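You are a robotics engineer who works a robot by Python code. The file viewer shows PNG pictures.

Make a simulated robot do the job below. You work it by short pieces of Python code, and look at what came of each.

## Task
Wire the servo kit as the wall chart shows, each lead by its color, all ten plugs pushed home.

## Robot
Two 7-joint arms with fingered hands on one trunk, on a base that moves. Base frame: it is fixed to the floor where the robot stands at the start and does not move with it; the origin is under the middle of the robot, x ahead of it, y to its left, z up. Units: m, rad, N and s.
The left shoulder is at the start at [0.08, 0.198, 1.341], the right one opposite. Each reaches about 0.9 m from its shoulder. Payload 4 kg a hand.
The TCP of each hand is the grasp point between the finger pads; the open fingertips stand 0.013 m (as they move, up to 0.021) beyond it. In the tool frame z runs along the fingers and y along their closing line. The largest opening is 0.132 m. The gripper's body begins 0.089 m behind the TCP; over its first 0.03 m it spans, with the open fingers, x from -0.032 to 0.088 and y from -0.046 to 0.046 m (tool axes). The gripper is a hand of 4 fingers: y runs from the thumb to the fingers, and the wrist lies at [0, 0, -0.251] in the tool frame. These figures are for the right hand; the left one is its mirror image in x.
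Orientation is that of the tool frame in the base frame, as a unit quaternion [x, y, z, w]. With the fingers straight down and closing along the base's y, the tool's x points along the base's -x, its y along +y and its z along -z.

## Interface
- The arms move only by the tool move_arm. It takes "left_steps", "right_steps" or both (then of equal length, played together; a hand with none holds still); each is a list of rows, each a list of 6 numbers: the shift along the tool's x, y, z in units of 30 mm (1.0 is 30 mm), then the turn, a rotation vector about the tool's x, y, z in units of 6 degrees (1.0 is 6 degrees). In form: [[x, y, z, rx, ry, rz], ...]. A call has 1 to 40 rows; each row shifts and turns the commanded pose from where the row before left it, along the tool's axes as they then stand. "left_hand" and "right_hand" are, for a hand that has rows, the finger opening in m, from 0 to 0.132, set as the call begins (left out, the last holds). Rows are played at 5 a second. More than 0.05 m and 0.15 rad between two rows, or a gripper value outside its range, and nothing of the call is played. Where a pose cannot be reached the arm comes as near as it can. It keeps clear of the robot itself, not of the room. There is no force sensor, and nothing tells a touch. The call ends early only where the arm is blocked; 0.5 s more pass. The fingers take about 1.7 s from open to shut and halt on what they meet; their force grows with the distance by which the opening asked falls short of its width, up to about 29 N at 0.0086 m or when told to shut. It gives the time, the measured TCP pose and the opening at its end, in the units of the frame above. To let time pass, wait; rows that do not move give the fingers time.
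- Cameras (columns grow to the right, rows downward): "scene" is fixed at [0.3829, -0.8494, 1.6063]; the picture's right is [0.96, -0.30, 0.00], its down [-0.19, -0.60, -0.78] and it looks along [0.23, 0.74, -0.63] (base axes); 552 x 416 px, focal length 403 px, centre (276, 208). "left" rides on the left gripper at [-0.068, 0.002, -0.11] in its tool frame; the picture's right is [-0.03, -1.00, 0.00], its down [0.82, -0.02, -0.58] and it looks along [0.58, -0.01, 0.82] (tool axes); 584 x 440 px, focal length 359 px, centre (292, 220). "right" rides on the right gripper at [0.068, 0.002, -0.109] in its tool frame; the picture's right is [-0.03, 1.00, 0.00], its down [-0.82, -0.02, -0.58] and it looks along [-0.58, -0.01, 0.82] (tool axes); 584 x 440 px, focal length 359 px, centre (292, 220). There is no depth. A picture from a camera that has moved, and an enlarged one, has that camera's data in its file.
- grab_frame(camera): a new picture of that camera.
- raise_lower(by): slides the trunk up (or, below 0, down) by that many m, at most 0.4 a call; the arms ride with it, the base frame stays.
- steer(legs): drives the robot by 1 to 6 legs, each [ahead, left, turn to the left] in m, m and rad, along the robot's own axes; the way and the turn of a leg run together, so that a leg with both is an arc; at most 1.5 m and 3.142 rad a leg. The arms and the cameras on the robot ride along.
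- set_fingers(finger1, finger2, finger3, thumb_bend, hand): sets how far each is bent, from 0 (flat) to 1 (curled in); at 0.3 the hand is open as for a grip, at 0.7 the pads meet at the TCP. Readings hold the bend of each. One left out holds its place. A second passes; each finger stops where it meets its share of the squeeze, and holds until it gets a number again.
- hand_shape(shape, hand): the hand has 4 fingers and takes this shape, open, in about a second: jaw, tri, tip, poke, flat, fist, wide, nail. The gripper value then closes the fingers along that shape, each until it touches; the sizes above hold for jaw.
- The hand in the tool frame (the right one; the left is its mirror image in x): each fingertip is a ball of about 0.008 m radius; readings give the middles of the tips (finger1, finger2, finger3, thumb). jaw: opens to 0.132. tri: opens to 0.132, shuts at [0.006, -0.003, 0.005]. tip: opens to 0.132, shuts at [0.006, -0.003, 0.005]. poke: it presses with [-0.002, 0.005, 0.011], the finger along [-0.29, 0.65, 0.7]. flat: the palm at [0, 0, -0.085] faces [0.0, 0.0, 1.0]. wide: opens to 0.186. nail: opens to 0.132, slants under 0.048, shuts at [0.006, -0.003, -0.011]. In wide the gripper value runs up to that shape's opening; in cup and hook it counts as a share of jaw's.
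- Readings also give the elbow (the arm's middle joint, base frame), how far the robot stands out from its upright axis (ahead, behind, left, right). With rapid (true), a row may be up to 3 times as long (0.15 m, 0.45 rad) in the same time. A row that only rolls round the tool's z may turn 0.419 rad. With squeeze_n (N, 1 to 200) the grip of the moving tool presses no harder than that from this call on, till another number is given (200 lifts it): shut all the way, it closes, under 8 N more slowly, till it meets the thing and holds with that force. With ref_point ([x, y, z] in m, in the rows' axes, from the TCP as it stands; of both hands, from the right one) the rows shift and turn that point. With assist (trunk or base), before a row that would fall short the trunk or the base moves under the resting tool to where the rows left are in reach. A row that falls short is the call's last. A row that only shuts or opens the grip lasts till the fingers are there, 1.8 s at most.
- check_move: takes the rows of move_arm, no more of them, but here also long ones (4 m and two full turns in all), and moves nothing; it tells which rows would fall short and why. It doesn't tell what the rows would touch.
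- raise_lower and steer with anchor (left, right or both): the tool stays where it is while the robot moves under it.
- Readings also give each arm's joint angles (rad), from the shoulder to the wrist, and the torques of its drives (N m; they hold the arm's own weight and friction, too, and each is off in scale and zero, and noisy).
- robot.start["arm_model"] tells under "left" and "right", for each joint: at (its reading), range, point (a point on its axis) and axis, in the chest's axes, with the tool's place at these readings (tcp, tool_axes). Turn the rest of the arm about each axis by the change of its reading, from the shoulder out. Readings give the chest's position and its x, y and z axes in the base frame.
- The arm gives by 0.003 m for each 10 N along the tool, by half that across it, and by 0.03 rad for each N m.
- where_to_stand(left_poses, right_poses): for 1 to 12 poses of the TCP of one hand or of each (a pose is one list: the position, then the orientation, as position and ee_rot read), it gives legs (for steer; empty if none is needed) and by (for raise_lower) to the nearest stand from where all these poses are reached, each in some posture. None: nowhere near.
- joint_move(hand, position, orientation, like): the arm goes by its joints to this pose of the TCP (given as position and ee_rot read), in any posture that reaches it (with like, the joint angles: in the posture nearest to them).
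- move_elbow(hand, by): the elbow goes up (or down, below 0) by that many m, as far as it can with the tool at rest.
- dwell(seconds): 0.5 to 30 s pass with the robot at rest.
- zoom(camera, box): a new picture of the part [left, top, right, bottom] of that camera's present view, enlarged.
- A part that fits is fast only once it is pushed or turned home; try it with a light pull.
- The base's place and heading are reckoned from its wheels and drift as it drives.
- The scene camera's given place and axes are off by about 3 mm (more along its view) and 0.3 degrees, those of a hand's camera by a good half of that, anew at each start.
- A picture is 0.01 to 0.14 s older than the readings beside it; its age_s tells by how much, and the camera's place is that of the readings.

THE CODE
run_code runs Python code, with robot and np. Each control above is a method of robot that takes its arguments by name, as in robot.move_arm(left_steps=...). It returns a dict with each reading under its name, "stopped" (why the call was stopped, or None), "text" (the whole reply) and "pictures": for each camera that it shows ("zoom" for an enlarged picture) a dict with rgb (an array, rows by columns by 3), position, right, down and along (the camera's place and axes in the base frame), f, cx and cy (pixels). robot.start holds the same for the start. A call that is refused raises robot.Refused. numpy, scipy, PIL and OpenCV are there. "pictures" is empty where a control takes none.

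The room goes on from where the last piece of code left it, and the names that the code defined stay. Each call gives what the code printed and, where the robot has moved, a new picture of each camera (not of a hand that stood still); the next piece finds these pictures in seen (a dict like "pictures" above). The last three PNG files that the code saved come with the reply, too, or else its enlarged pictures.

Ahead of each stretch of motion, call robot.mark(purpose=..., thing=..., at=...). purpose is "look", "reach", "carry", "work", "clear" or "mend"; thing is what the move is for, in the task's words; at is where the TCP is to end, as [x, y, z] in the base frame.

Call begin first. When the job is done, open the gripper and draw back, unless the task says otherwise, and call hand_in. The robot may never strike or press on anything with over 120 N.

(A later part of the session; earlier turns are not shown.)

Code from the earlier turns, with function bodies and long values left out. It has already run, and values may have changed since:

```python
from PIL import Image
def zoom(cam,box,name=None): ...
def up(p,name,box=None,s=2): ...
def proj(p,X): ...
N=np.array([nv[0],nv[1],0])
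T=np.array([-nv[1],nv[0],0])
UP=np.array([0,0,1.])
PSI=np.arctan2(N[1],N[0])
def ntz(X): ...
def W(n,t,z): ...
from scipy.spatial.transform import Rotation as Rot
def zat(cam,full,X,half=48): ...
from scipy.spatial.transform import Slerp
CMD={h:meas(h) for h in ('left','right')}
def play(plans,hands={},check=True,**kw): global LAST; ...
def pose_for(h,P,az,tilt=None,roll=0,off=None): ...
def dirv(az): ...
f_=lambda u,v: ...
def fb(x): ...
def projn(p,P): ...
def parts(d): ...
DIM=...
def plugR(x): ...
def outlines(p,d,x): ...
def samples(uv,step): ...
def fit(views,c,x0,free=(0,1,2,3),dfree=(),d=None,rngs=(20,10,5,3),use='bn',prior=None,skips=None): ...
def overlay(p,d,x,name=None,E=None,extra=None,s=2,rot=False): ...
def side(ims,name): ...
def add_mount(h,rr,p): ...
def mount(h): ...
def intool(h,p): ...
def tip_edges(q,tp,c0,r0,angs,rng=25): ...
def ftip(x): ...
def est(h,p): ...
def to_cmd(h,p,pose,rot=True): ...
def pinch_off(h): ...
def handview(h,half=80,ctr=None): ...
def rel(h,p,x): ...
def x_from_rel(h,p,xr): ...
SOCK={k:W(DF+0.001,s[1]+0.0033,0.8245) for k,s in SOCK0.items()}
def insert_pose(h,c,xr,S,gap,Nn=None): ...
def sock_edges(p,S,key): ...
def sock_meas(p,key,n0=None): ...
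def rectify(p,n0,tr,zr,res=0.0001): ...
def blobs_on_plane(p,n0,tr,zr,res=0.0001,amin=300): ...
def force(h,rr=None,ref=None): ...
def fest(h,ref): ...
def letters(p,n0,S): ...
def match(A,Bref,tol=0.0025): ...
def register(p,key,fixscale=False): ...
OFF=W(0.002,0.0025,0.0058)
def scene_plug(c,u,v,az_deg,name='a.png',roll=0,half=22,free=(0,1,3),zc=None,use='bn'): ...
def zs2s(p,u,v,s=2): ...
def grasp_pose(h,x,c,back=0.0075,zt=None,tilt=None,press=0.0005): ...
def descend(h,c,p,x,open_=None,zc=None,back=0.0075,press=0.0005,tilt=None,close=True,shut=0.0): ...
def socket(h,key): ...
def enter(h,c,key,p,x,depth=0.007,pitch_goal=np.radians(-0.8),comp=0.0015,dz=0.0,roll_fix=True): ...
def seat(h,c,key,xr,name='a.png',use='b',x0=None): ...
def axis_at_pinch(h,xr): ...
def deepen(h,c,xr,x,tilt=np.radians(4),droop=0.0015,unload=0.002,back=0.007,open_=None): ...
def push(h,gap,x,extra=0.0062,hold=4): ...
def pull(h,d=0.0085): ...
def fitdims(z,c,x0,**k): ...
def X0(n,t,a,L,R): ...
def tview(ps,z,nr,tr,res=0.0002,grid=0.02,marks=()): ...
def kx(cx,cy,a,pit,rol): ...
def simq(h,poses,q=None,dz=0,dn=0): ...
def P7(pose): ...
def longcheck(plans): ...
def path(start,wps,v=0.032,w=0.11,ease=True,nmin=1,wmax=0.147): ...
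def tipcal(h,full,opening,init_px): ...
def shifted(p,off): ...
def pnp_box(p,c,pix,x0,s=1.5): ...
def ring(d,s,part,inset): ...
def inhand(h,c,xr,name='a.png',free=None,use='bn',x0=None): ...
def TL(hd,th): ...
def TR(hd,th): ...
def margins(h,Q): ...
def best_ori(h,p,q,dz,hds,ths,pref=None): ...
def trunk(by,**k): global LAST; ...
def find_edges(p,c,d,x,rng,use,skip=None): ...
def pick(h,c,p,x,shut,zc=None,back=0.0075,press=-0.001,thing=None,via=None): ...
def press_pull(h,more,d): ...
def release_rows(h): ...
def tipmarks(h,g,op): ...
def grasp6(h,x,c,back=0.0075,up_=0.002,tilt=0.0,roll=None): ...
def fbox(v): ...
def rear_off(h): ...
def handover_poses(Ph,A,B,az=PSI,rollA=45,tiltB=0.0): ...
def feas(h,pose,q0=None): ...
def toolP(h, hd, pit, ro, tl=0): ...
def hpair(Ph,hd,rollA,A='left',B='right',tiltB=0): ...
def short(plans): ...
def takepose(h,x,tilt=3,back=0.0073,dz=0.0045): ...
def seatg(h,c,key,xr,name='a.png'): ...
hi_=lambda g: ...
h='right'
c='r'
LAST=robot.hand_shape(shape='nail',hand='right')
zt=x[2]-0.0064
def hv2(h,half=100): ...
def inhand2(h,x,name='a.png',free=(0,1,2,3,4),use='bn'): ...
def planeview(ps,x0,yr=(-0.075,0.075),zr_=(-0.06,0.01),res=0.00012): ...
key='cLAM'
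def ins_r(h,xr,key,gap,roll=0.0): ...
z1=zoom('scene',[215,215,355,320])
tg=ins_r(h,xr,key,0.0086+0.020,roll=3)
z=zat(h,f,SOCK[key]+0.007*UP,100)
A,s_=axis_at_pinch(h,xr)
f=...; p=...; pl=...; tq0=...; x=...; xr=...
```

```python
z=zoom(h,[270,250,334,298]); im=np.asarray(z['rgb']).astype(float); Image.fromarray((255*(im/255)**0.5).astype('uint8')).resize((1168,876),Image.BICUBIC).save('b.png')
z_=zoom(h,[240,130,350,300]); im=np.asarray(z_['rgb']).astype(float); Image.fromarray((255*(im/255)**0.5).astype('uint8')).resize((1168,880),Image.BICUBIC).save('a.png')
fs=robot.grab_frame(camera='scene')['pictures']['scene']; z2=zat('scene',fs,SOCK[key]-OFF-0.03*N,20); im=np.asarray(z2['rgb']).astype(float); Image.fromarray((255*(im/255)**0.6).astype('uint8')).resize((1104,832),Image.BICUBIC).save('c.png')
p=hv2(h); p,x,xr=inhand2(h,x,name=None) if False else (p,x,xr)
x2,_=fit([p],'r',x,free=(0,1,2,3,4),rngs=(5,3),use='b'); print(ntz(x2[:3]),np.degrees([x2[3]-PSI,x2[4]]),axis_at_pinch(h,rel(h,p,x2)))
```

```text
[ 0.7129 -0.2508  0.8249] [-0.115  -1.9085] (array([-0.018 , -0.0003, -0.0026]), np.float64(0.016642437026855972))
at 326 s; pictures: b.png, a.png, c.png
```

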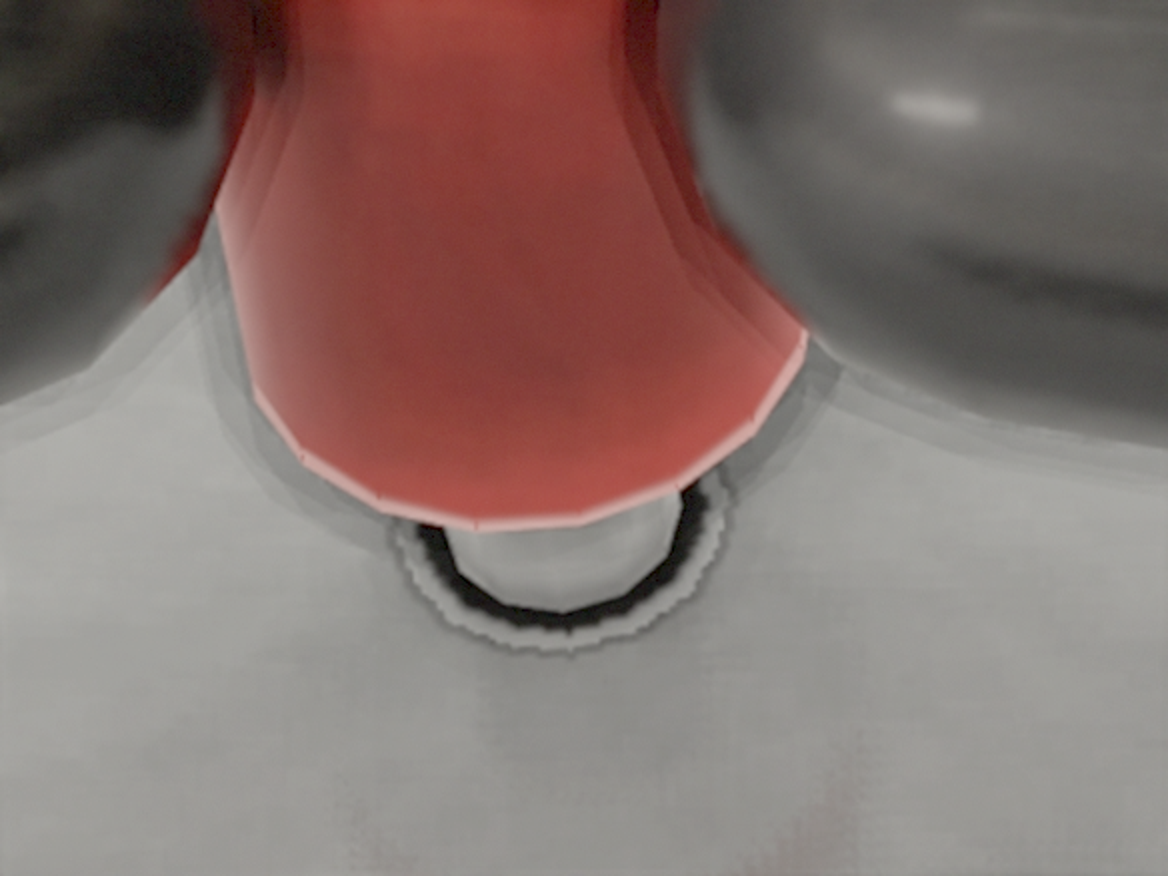

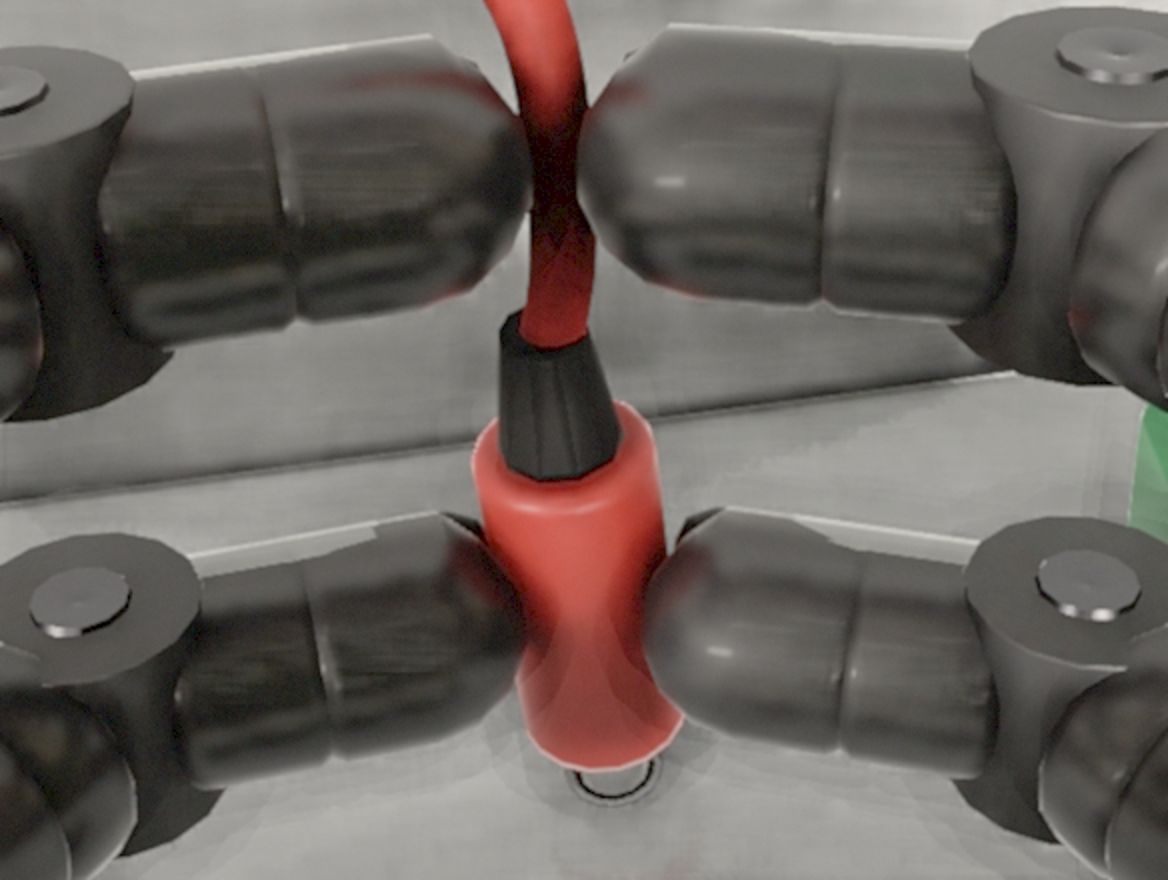

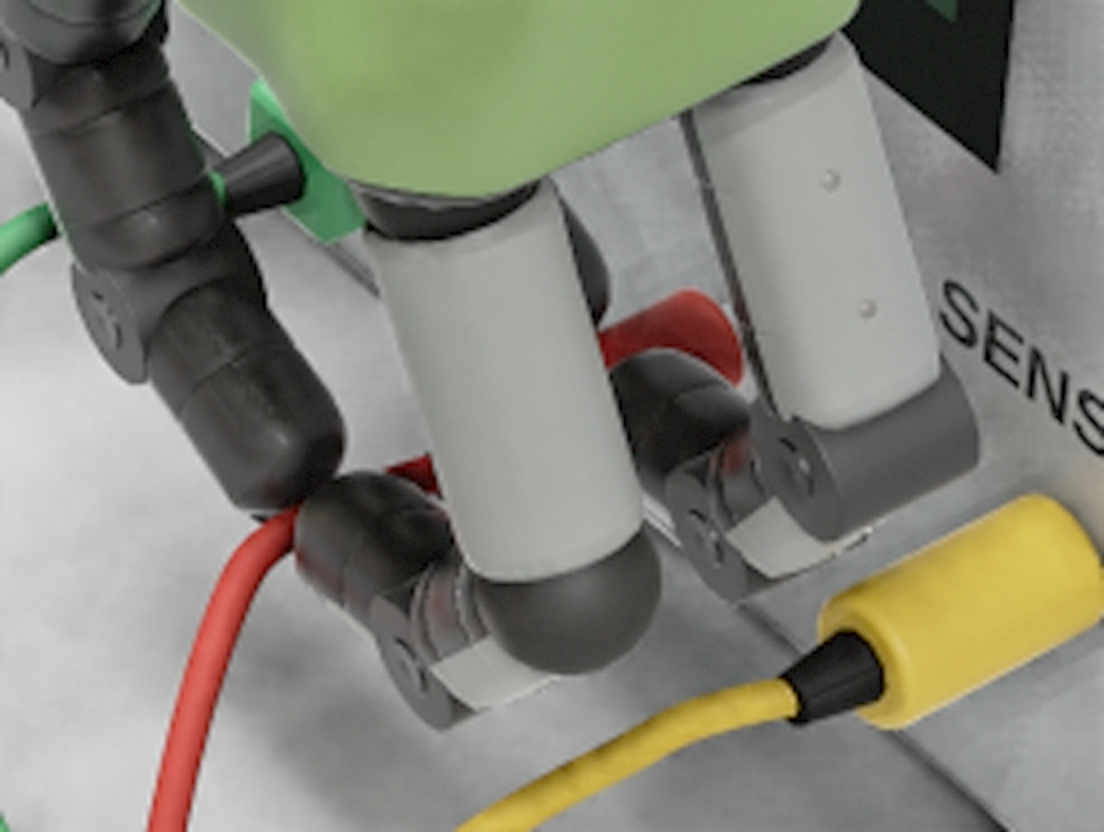

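```python
p0,R0=CMD[h]
spot=(W(0.553,-0.185,0.812),TR(60,0))
pl=path(CMD[h],[(p0-0.012*N,R0),(p0-0.045*N+0.008*UP,R0),(W(0.585,-0.215,0.828),TR(30,3)),spot],v=0.016,w=0.11)
msg=short({h:pl}); print(len(pl),msg)
if 'short' not in msg:
    robot.mark(purpose='mend',thing='first red plug, set it down to grip it afresh',at=[float(a) for a in spot[0]])
    play({h:pl})
    p=hv2(h); p,x,xr=inhand2(h,x_from_rel(h,p,xr))
    f=robot.grab_frame(camera=h)['pictures'][h]; P_,R_=est(h,f)
    tview([f],0.784,(0.47,0.66),(-0.30,-0.06),res=0.00028,grid=0.02,marks=tipmarks(h,(P_,R_),0.022)+tipmarks(h,(P_,R_),0.062)).save('b.png')
```

```text
16 every row is in reach
right ntz [ 0.5536 -0.1856  0.8129] err mm [ 0.628  -0.5782  0.9   ] rot err deg [-0.0664 -0.1479  0.2195] open 0.0053 stopped None chest z 1.2996
plug [ 0.5684 -0.1568  0.812 ] [60.928   8.6175] rms 0.45 in tool [-34.9493   0.2742   1.1583] [-0.9885  0.0143  0.1505] (array([-0.018 ,  0.    , -0.0014]), np.float64(0.017146402971962484))
at 330 s; pictures: scene, right, a.png, b.png
```

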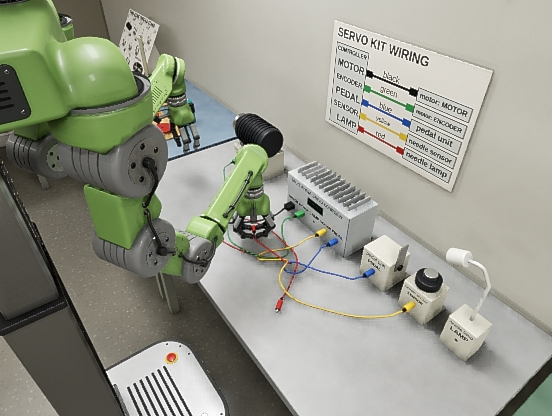

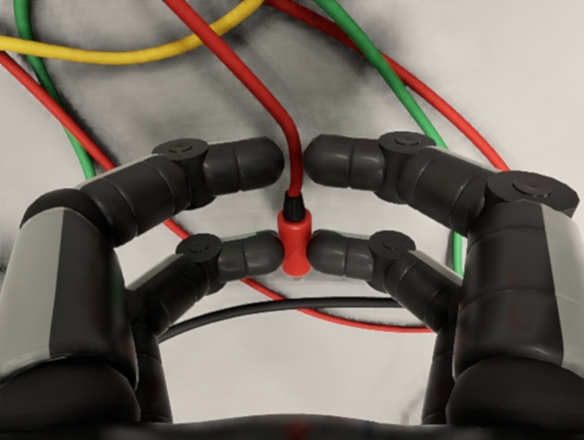

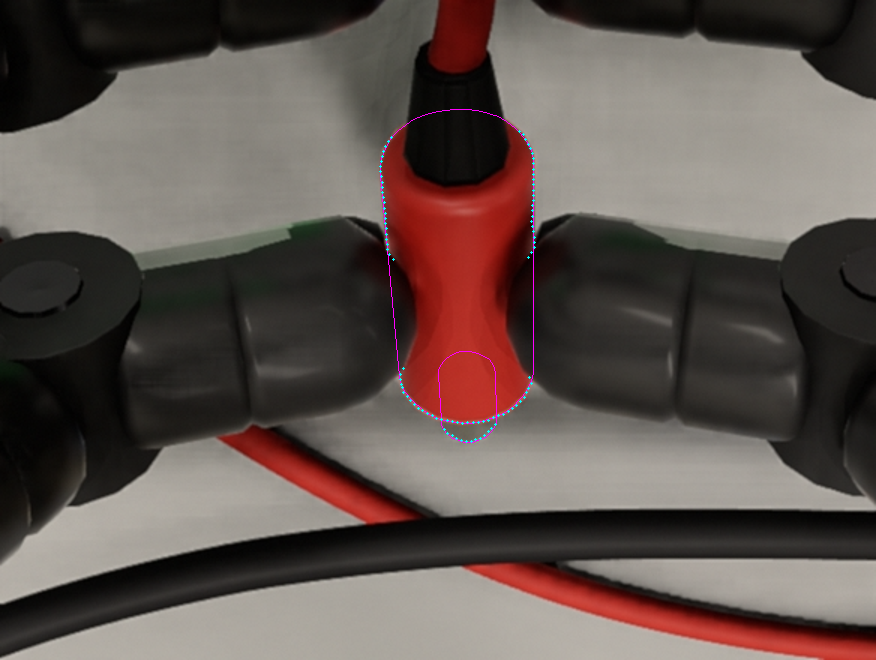

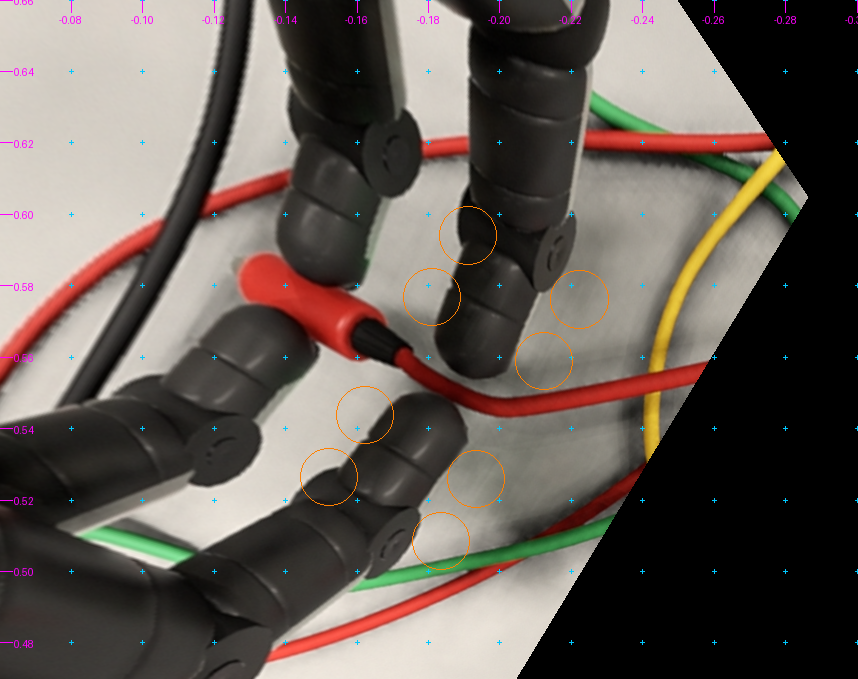

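```python
p0,R0=CMD[h]; e=dirv(PSI+np.radians(60))
d1=(np.r_[(p0+0.009*N+0.004*T)[:2],0.7868],R0)
play({h:path(CMD[h],[(d1[0]+0.012*UP,R0),d1],v=0.009)})
tq=LAST[h+'_joint torques']
g=(np.r_[(d1[0]-0.0045*e)[:2],0.7765],R0)
play({h:[d1]+path(d1,[g],v=0.004,ease=False)},{h:0.021},squeeze_n=200); print(fest(h,tq),LAST[h+'_fingertips'])
x=x_from_rel(h,hv2(h),(np.array([-0.040,0,-0.0092]),np.diag([-1.,1,-1])))
p,x,xr=inhand2(h,x,free=(0,1,2,3))
```

```text
right ntz [ 0.5621 -0.1798  0.7867] err mm [ 0.0613  1.1602 -0.1   ] rot err deg [-0.1071 -0.0408  0.0583] open 0.0053 stopped None chest z 1.2996
right ntz [ 0.5591 -0.182   0.7779] err mm [-0.6258  2.8703  1.4   ] rot err deg [-0.0663 -0.1478  0.0583] open 0.0204 stopped None chest z 1.2997
[-1.4467 -2.3905 -0.2937] [[0.0176, 0.0176, -0.0108], [-0.0181, 0.0182, -0.0112], [-0.0172, -0.018, -0.0119], [0.0178, -0.0184, -0.0116]]
plug [ 0.5715 -0.1617  0.7875] [69.9439 -0.0562] rms 0.48 in tool [-27.2939  -1.8575  -9.3696] [-0.9854  0.1702 -0.0006] (array([-0.018 , -0.0035, -0.0094]), np.float64(0.009431439783213494))
at 333 s; pictures: scene, right, a.png
```

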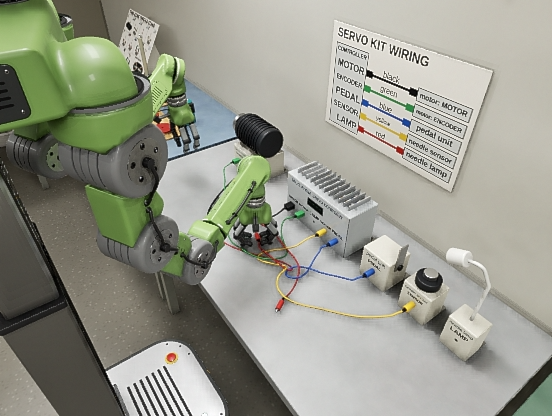

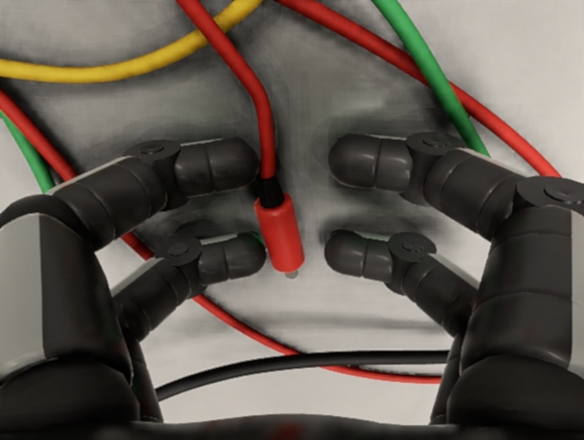

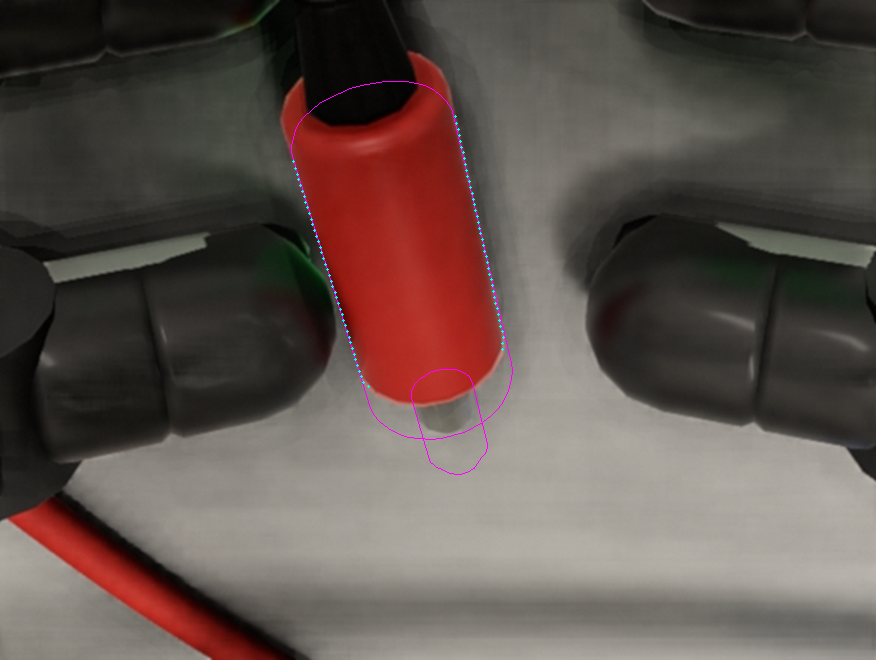

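```python
x[:3]-=dirv(x[3])*0.004
p,x,xr=inhand2(h,x,free=(0,1,2,3),name='b.png')
e=dirv(x[3]); lf=np.cross(UP,e)
gp=grasp_pose(h,x,c,zt=zt,press=-0.001,back=0.0065); g=to_cmd(h,p,gp,rot=False); g=(np.r_[g[0][:2],0.7762],g[1]); print(ntz(g[0]-CMD[h][0]))
p0,R0=CMD[h]; m=(p0*0.6+g[0]*0.4+0.002*UP-0.002*lf,Slerp([0,1],Rot.from_matrix([R0,g[1]]))(0.6).as_matrix())
robot.mark(purpose='mend',thing='first red plug, grip it afresh',at=[float(a) for a in g[0]])
play({h:path(CMD[h],[m,g],v=0.006,w=0.06)}); print(fest(h,tq),LAST[h+'_fingertips'])
p,x,xr=inhand2(h,x,free=(0,1,2,3))
```

```text
plug [ 0.5702 -0.1654  0.7876] [69.9683 -0.0562] rms 0.41 in tool [-23.3444  -2.5227  -9.4511] [-0.9853  0.1706 -0.0006] (array([-0.018 , -0.0034, -0.0094]), np.float64(0.005423965477964405))
[ 0.0001 -0.0184 -0.0003]
right ntz [ 0.5604 -0.2027  0.7772] err mm [0.4997 0.6167 1.    ] rot err deg [ 0.203  -0.1564 -0.0862] open 0.0209 stopped None chest z 1.2997
[-0.98   -1.5992 -0.6011] [[0.0176, 0.0176, -0.0108], [-0.0181, 0.0182, -0.0112], [-0.0172, -0.018, -0.0119], [0.0178, -0.0184, -0.0116]]
plug [ 0.5725 -0.1662  0.788 ] [69.9749 -0.0562] rms 0.27 in tool [-39.9721  -0.0109  -9.187 ] [-1.      0.0046  0.005 ] (array([-0.018 , -0.0001, -0.0093]), np.float64(0.02197255916778847))
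at 334 s; pictures: scene, right, b.png, a.png
```

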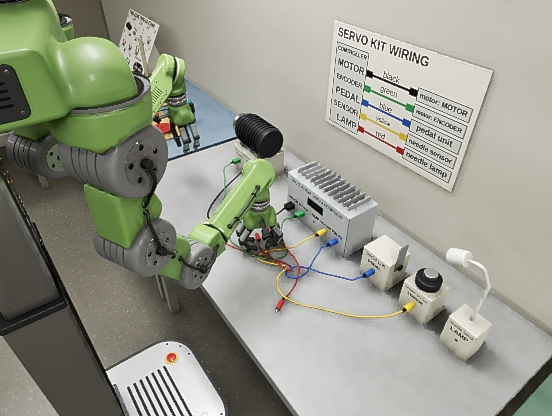

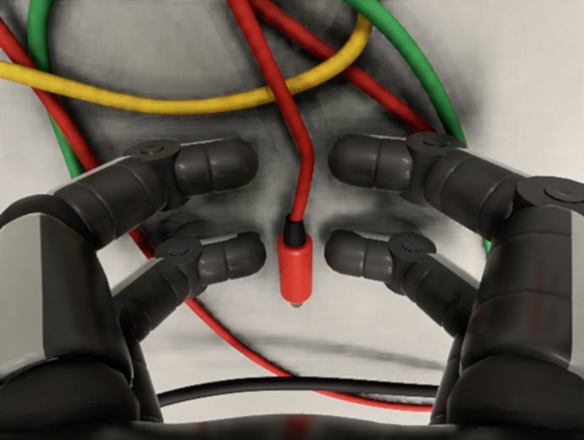

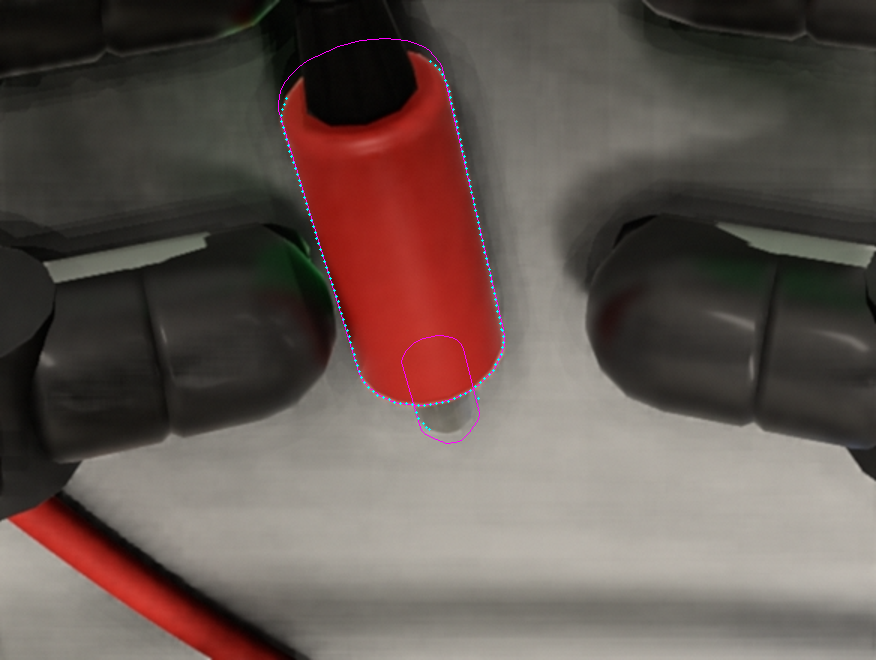

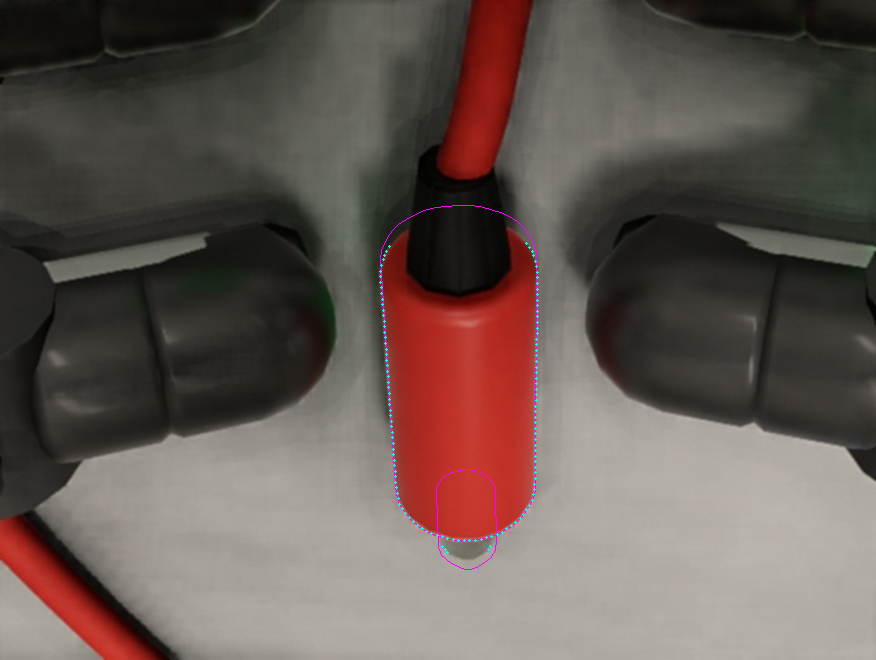

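```python
x[4]=np.radians(5)
x,_=fit([p],'r',x,free=(0,1,2,3,4),rngs=(15,8,5,3),use='bn'); overlay(p,DIM['r'],x,'a.png',fit.E[0],s=1.5); xr=rel(h,p,x)
print(ntz(x[:3]),np.degrees([x[3]-PSI,x[4]]),fit.rms,xr[0]*1000,xr[1][:,0],axis_at_pinch(h,xr))
x2,_=fit([p],'r',x,free=(0,1,2,3,4),rngs=(5,3),use='b'); print(ntz(x2[:3]),np.degrees([x2[3]-PSI,x2[4]]),fit.rms,axis_at_pinch(h,rel(h,p,x2)))
```

```text
[ 0.5726 -0.1658  0.7872] [69.9024  4.7684] 0.13442565090213066 [-40.4136  -0.0186  -8.3588] [-0.996   0.0035  0.0891] (array([-0.018 , -0.0001, -0.0104]), np.float64(0.02250316471483406))
[ 0.5727 -0.1657  0.7872] [69.9209  4.0018] 0.08761144728897818 (array([-0.018 , -0.0001, -0.0101]), np.float64(0.02261540399327794))
at 334 s; pictures: a.png
```

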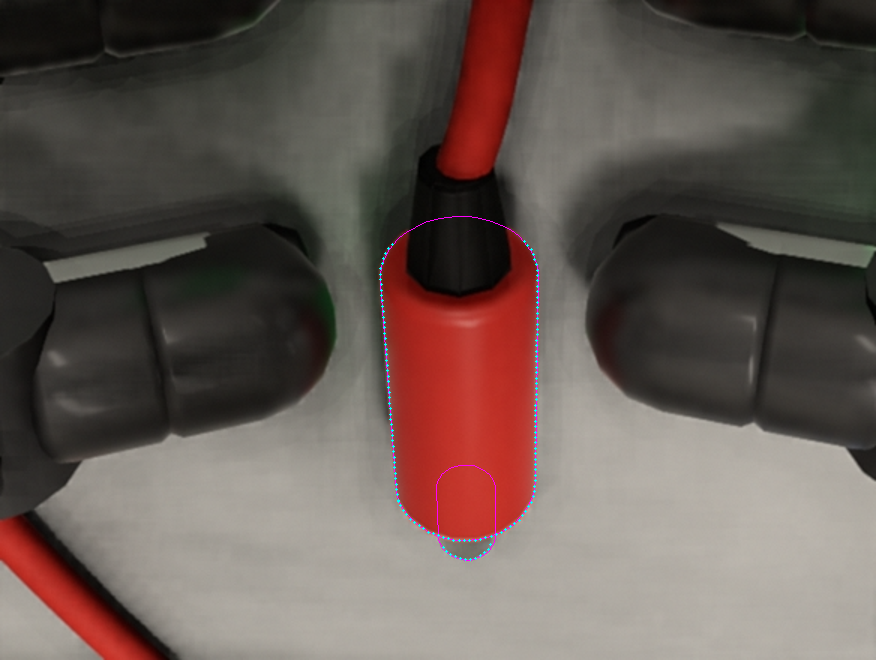

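```python
p0,R0=CMD[h]; g=(p0-0.001*UP+0.0007*e,R0)
xr0=(np.array([-0.0397,0,-0.009]),xr[1])
tg=ins_r(h,xr0,key,0.0086+0.016,roll=3)
pl=path(g,[(g[0]+0.022*UP,R0),(W(0.585,-0.228,0.832),TR(35,2)),(tg[0]-0.02*N+0.013*UP,tg[1]),tg],v=0.022,w=0.13)
msg=short({h:[g]+pl}); print(len(pl),msg)
def reg(h,key):
    f=robot.grab_frame(camera=h)['pictures'][h]; S,nl,e_=register(zat(h,f,SOCK[key]+0.014*UP,100),key); return S,nl,e_
if 'short' not in msg:
    play({h:[g]*5},{h:0.004},squeeze_n=6); print(LAST[h+'_fingertips'])
    p,x,xr=inhand2(h,x,name='b.png')
    A,s_=axis_at_pinch(h,xr)
    if abs(A[2]+0.0105)<0.0022:
        tg=ins_r(h,xr,key,0.0086+0.016,roll=3)
        pl=path(g,[(g[0]+0.022*UP,R0),(W(0.585,-0.228,0.832),TR(35,2)),(tg[0]-0.02*N+0.013*UP,tg[1]),tg],v=0.022,w=0.13)
        robot.mark(purpose='carry',thing='first red plug to the controller LAMP socket',at=[float(a) for a in tg[0]])
        play({h:pl}); print(LAST[h+'_fingertips'])
        p,x,xr=inhand2(h,x_from_rel(h,hv2(h),xr)); S,nl,e_=reg(h,key); print(ntz(S),nl,e_,ntz(S-x[:3])*1000)
```

```text
14 every row is in reach
right ntz [ 0.5601 -0.2011  0.7767] err mm [-0.059   1.5396  1.5   ] rot err deg [ 0.3061 -0.1065 -0.0862] open 0.0077 stopped None chest z 1.2996
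[[0.0184, 0.008, -0.0127], [-0.0179, 0.0109, -0.0116], [-0.0183, -0.0122, -0.0114], [0.0181, -0.01, -0.0126]]
plug [ 0.5723 -0.1657  0.7853] [73.7953  5.3223] rms 0.24 in tool [-40.2696   0.9221  -8.8249] [-0.9925  0.0714  0.0991] (array([-0.018 , -0.0007, -0.011 ]), np.float64(0.02243760394986371))
right ntz [ 0.6564 -0.2457  0.8114] err mm [-0.6631  2.7985  0.7648] rot err deg [-0.2393 -0.155  -0.0684] open 0.0056 stopped None chest z 1.2996
[[0.0183, 0.0074, -0.0119], [-0.018, 0.0109, -0.0099], [-0.0185, -0.0127, -0.0098], [0.0182, -0.0102, -0.0122]]
plug [ 0.6917 -0.2473  0.823 ] [-0.2021  1.4901] rms 0.29 in tool [-39.9037   0.9188  -7.3641] [-0.9891  0.0668  0.1314] (array([-0.018 , -0.0006, -0.0103]), np.float64(0.022145545913370382))
[ 0.7194 -0.2496  0.8234] 7 0.0588134110388994 [27.6835 -2.3022  0.4599]
at 340 s; pictures: scene, right, b.png, a.png
```

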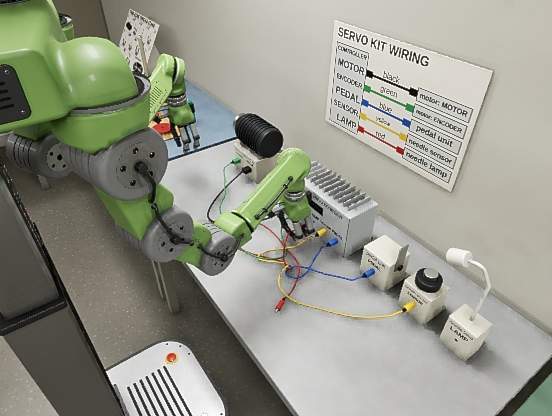

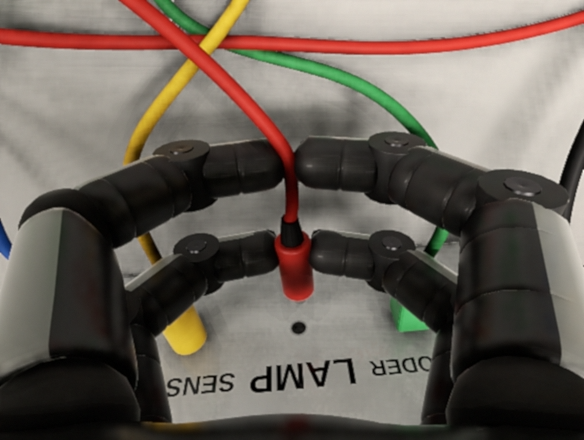

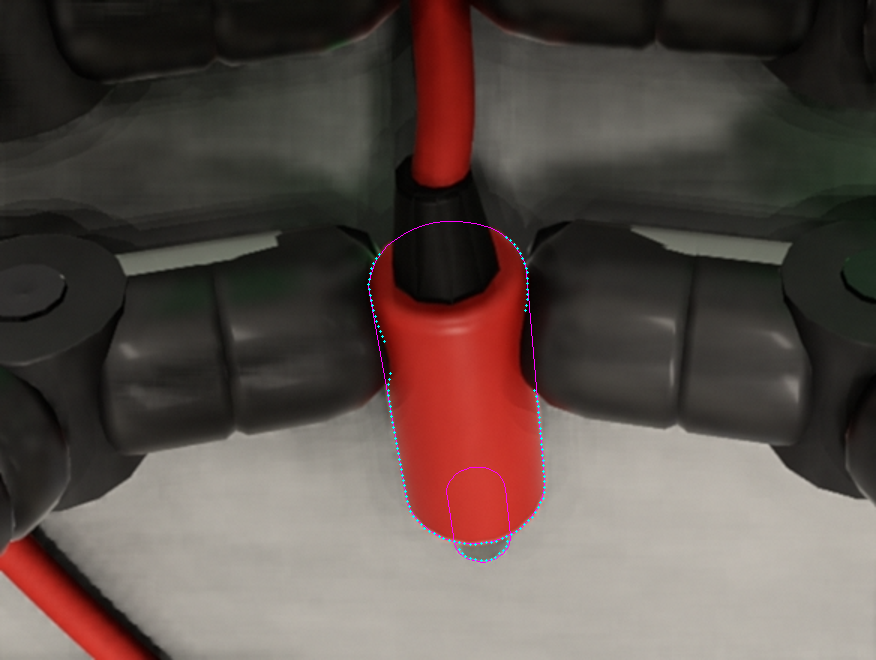

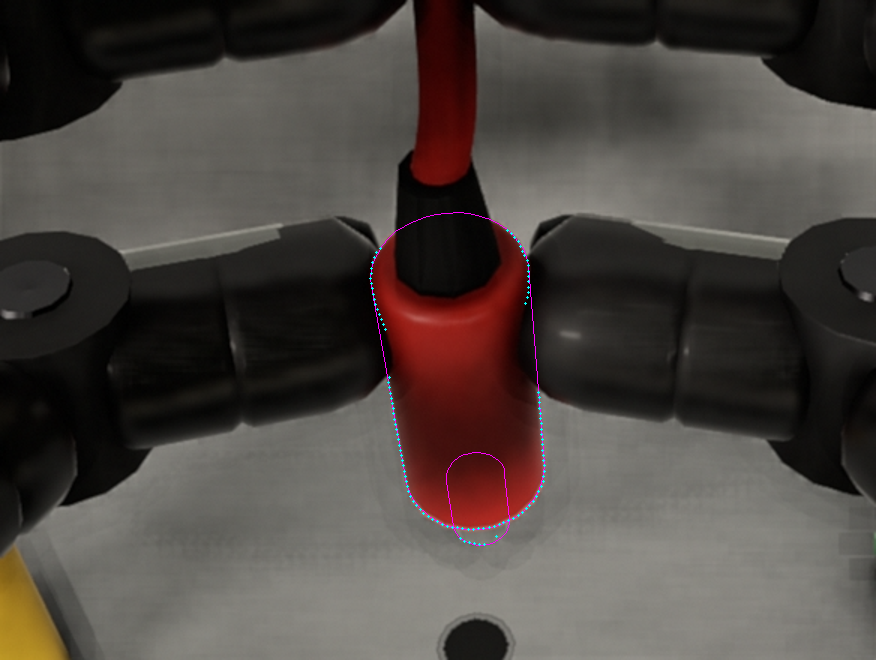

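```python
def enter_r(h,p,x,S,gap_end,pitch=0.5,dz=0.0,dt=0.0,comp=0.0015):
    Rp=plugR(x); tip=x[:3]+Rp[:,0]*0.009; P,R=est(h,p); p0,R0=CMD[h]
    goal=Rot.from_euler('ZY',[PSI,np.radians(pitch)]).apply([1,0,0]); Q=Rot.from_rotvec(np.cross(Rp[:,0],goal)).as_matrix()
    dist=(S-tip)@N; lat=S-tip-N*dist+dz*UP+dt*T; base=p0+(tip+Q@(P-tip)-P)+lat; print('lat',ntz(lat)*1000,'dist',dist)
    end=dist+0.009-gap_end+comp; s1=dist-0.004; m=int(np.ceil((end-s1)/0.0035))
    return [((p0+base)/2+N*s1*0.3,Q@R0),(base+N*s1*0.68,Q@R0),(base+N*s1,Q@R0)]+[(base+N*(s1+(end-s1)*(i+1)/m),Q@R0) for i in range(m)]
def seat_r(h,key,xr,name='a.png'):
    p,x,xr=inhand2(h,x_from_rel(h,hv2(h),xr),name=name,use='b'); S,nl,e_=reg(h,key)
    o=np.array(p['position']); ax=plugR(x)[:,0]; g0=(S-x[:3])@N; zt_=S[2]-ax[2]*(g0+0.003); k=(zt_-o[2])/(x[2]-o[2]); gap=(S-(o+(x[:3]-o)*k))@N
    print('socket',ntz(S),nl,'socket-plug',ntz(S-x[:3])*1000,'GAP on axis %.2f'%(gap*1000),'force',fest(h,tq0),'tips',np.array(LAST[h+'_fingertips'])[1:3,1:].ravel()*1000); seat.gap=gap; seat.S=S
    return p,x,xr
p,x,xr=inhand2(h,x,name='b.png')
tq0=LAST[h+'_joint torques']
pl=enter_r(h,p,x,S,0.004,dz=-0.0003)
robot.mark(purpose='work',thing='first red plug into the controller LAMP socket',at=[float(a) for a in pl[-1][0]])
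play({h:pl},{h:0.002},squeeze_n=18)
p,x,xr=seat_r(h,key,xr)
z=zoom(h,[265,270,329,318]); im=np.asarray(z['rgb']).astype(float); Image.fromarray((255*(im/255)**0.5).astype('uint8')).resize((876,660),Image.BICUBIC).save('c.png')
```

```text
plug [ 0.6918 -0.2473  0.823 ] [-0.1898  1.4695] rms 0.28 in tool [-39.9273   0.9201  -7.341 ] [-0.9891  0.0671  0.131 ] (array([-0.018 , -0.0006, -0.0102]), np.float64(0.022168660591874455))
lat [-0.     -2.2729  0.4111] dist 0.018660626378773845
right ntz [ 0.6783 -0.2484  0.8098] err mm [-4.156   2.5162 -0.4377] rot err deg [-0.1778 -0.0175 -0.1614] open 0.0047 stopped None chest z 1.2999
plug [ 0.7138 -0.2506  0.8247] [-0.9257 -2.9268] rms 0.32 in tool [-39.461    0.8324  -9.7962] [-0.996   0.0609  0.0661] (array([-0.018 , -0.0005, -0.0112]), np.float64(0.021548191902192287))
socket [ 0.7201 -0.2508  0.824 ] 6 socket-plug [ 6.3332 -0.2248 -0.7154] GAP on axis 4.74 force [ 7.5481 -1.3508 -1.0869] tips [ 10.8 -10.6 -12.6 -11.2]
at 342 s; pictures: scene, right, b.png, a.png, c.png
```

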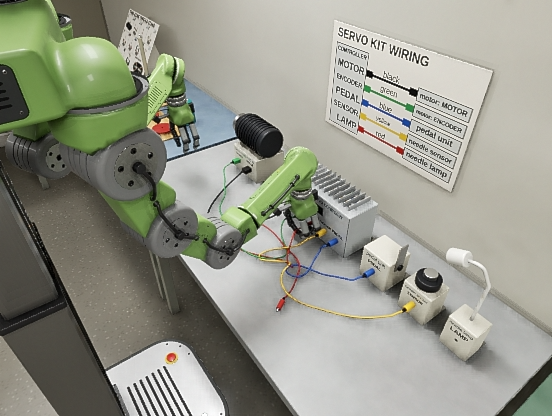

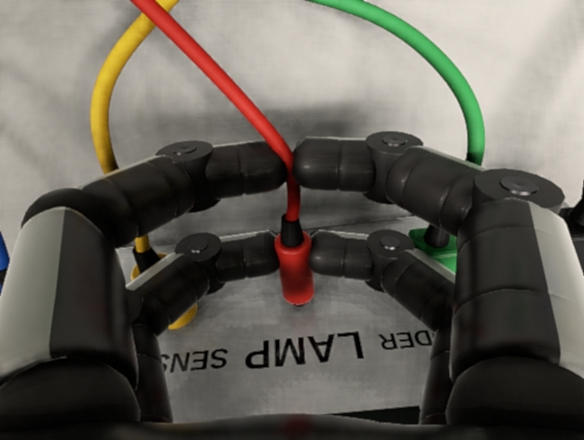

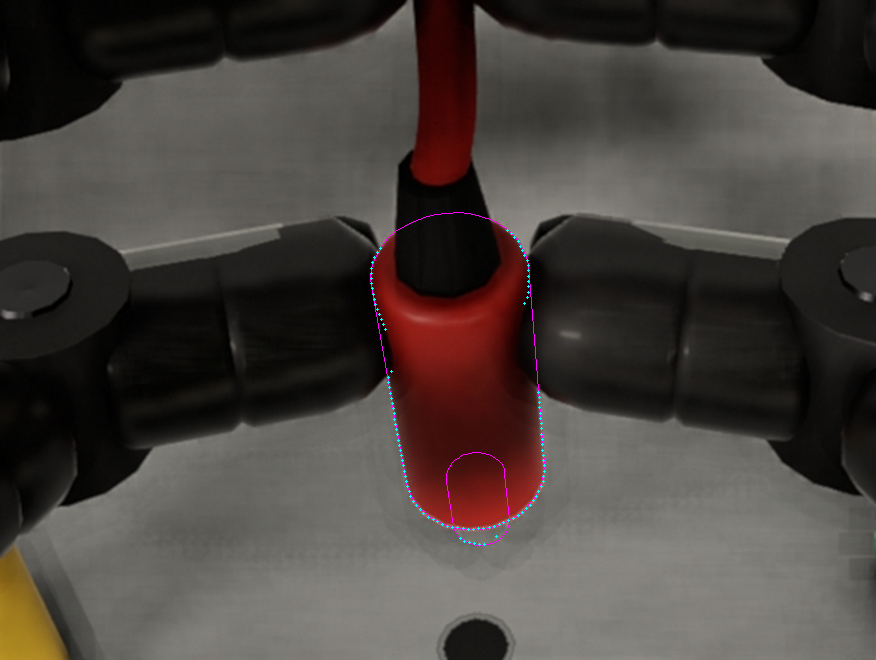

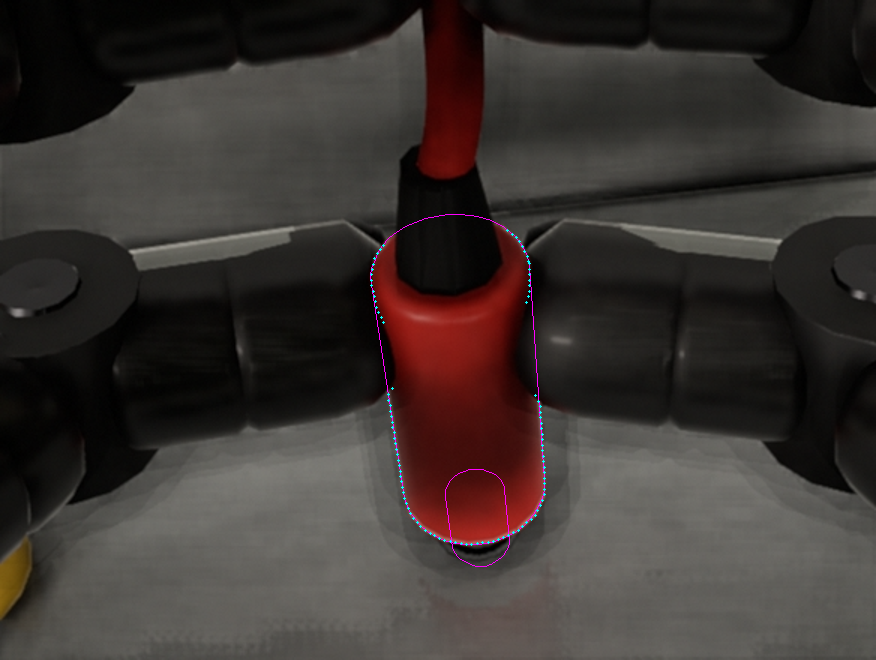

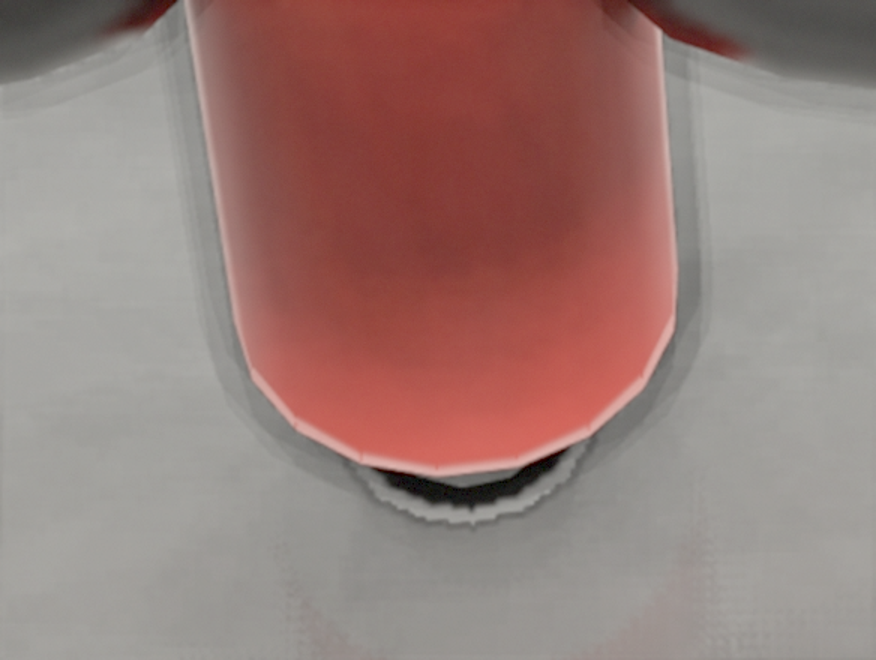

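```python
p0,R0=CMD[h]; tot=seat.gap+0.0042
pl=[(p0+N*tot*(i+1)/4+(0.0014*UP-0.0003*T)*min(1,(i+1)/2),R0) for i in range(4)]
play({h:pl},{h:0.001},squeeze_n=26)
p,x,xr=seat_r(h,key,xr)
```

```text
right ntz [ 0.6842 -0.2494  0.8111] err mm [-7.212   1.8145 -0.5377] rot err deg [-0.1831 -0.0262 -0.0338] open 0.0043 stopped None chest z 1.2994
plug [ 0.7196 -0.2508  0.8245] [-0.2918 -0.0098] rms 0.36 in tool [-38.7407   0.9239  -9.4217] [-0.9909  0.0694  0.1157] (array([-0.018 , -0.0005, -0.0118]), np.float64(0.02093218980595195))
socket [ 0.7207 -0.2509  0.8232] 5 socket-plug [ 1.0562 -0.1035 -1.2827] GAP on axis -0.64 force [13.1525 -1.7718  0.3283] tips [ 10.7 -11.1 -11.3 -11.2]
at 343 s; pictures: scene, right, a.png
```

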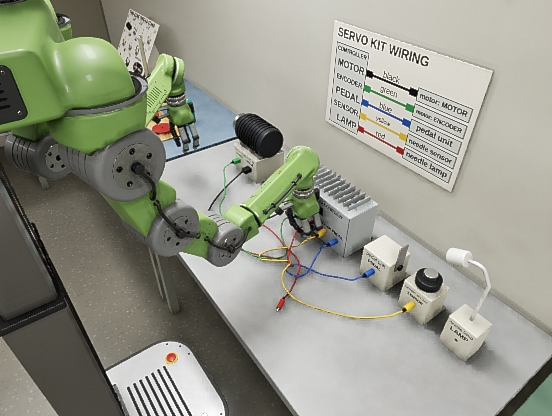

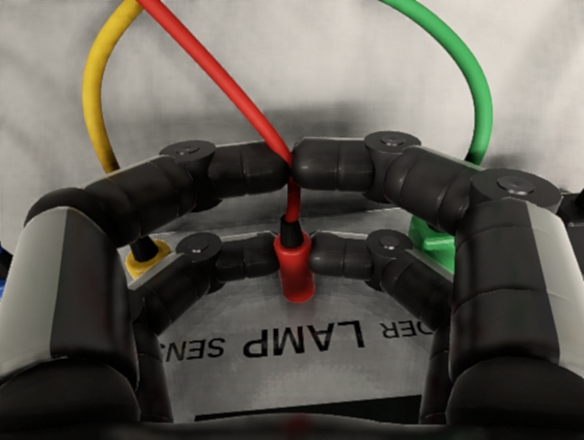

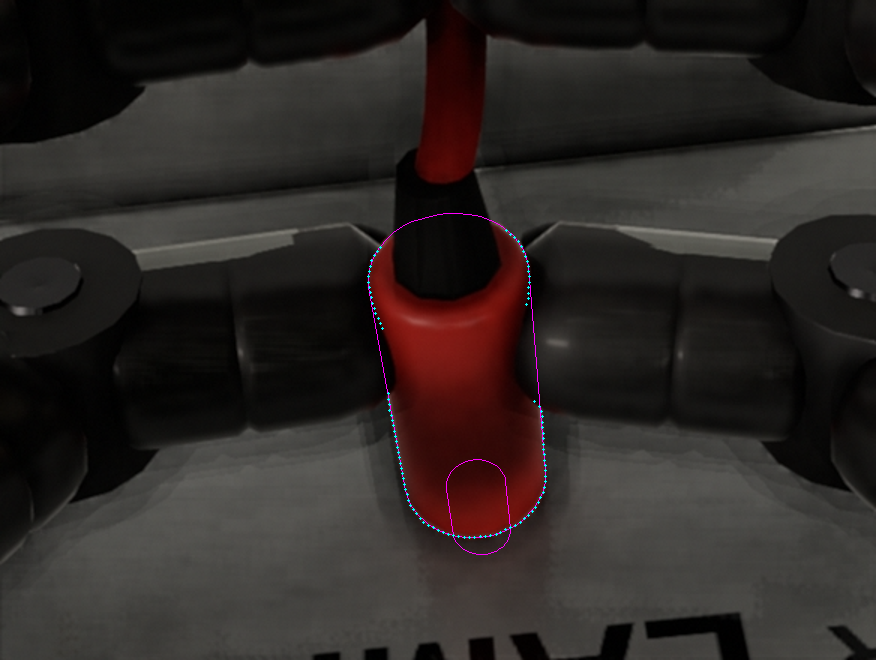

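```python
press_pull(h,0.0015,0.0125)
p,x,xr=seat_r(h,key,xr)
```

```text
right ntz [ 0.6832 -0.2495  0.811 ] err mm [ 2.8078  1.7179 -0.6377] rot err deg [-0.0931 -0.1606 -0.0316] open 0.0042 stopped None chest z 1.3001
plug [ 0.7195 -0.2502  0.8244] [-0.1011  1.0777] rms 0.39 in tool [-39.7567   0.995   -8.6602] [-0.9881  0.0663  0.1386] (array([-0.018 , -0.0005, -0.0117]), np.float64(0.02201809995049159))
socket [ 0.7206 -0.2503  0.823 ] 5 socket-plug [ 1.1531 -0.1283 -1.3828] GAP on axis -0.59 force [-6.261  -0.7895  2.2763] tips [ 10.7 -11.1 -12.2 -10.6]
at 344 s; pictures: scene, a.png
```

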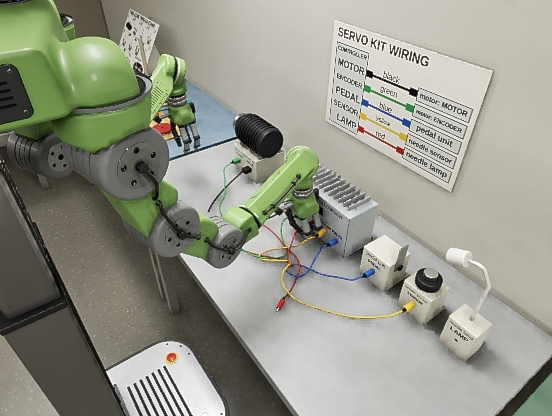

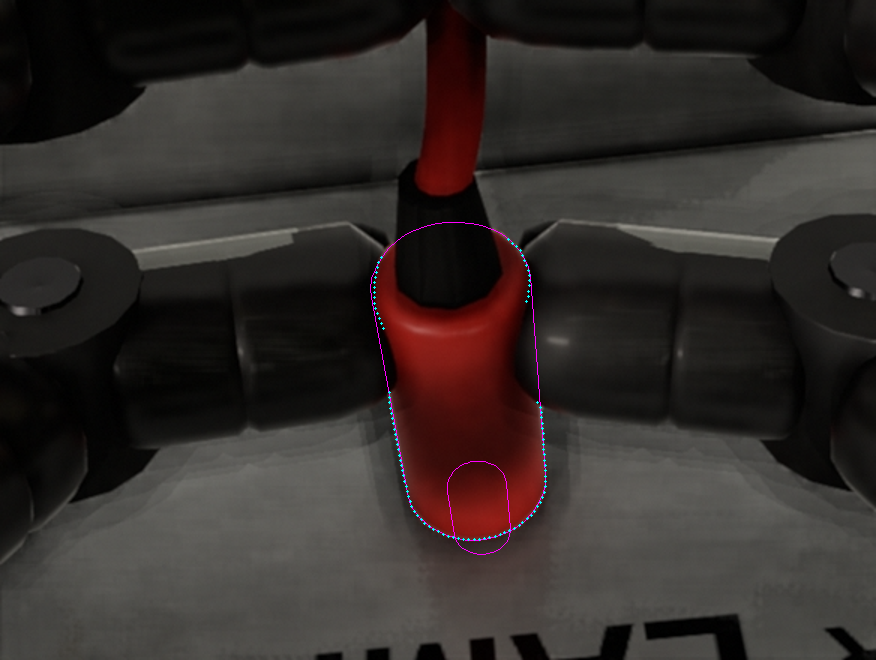

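```python
z1=zoom('scene',[235,235,355,325]); up(z1,'b.png',s=2)
z2=zoom('scene',[400,235,552,370]); up(z2,'c.png',s=1.6)
xb=scene_plug('r',279,306,-150,name='a.png',use='b')
```

```text
r [ 0.4635 -0.4235  0.7814] [-148.094    0.       0.   ] 0.08497883982249732
at 344 s; pictures: b.png, c.png, a.png
```

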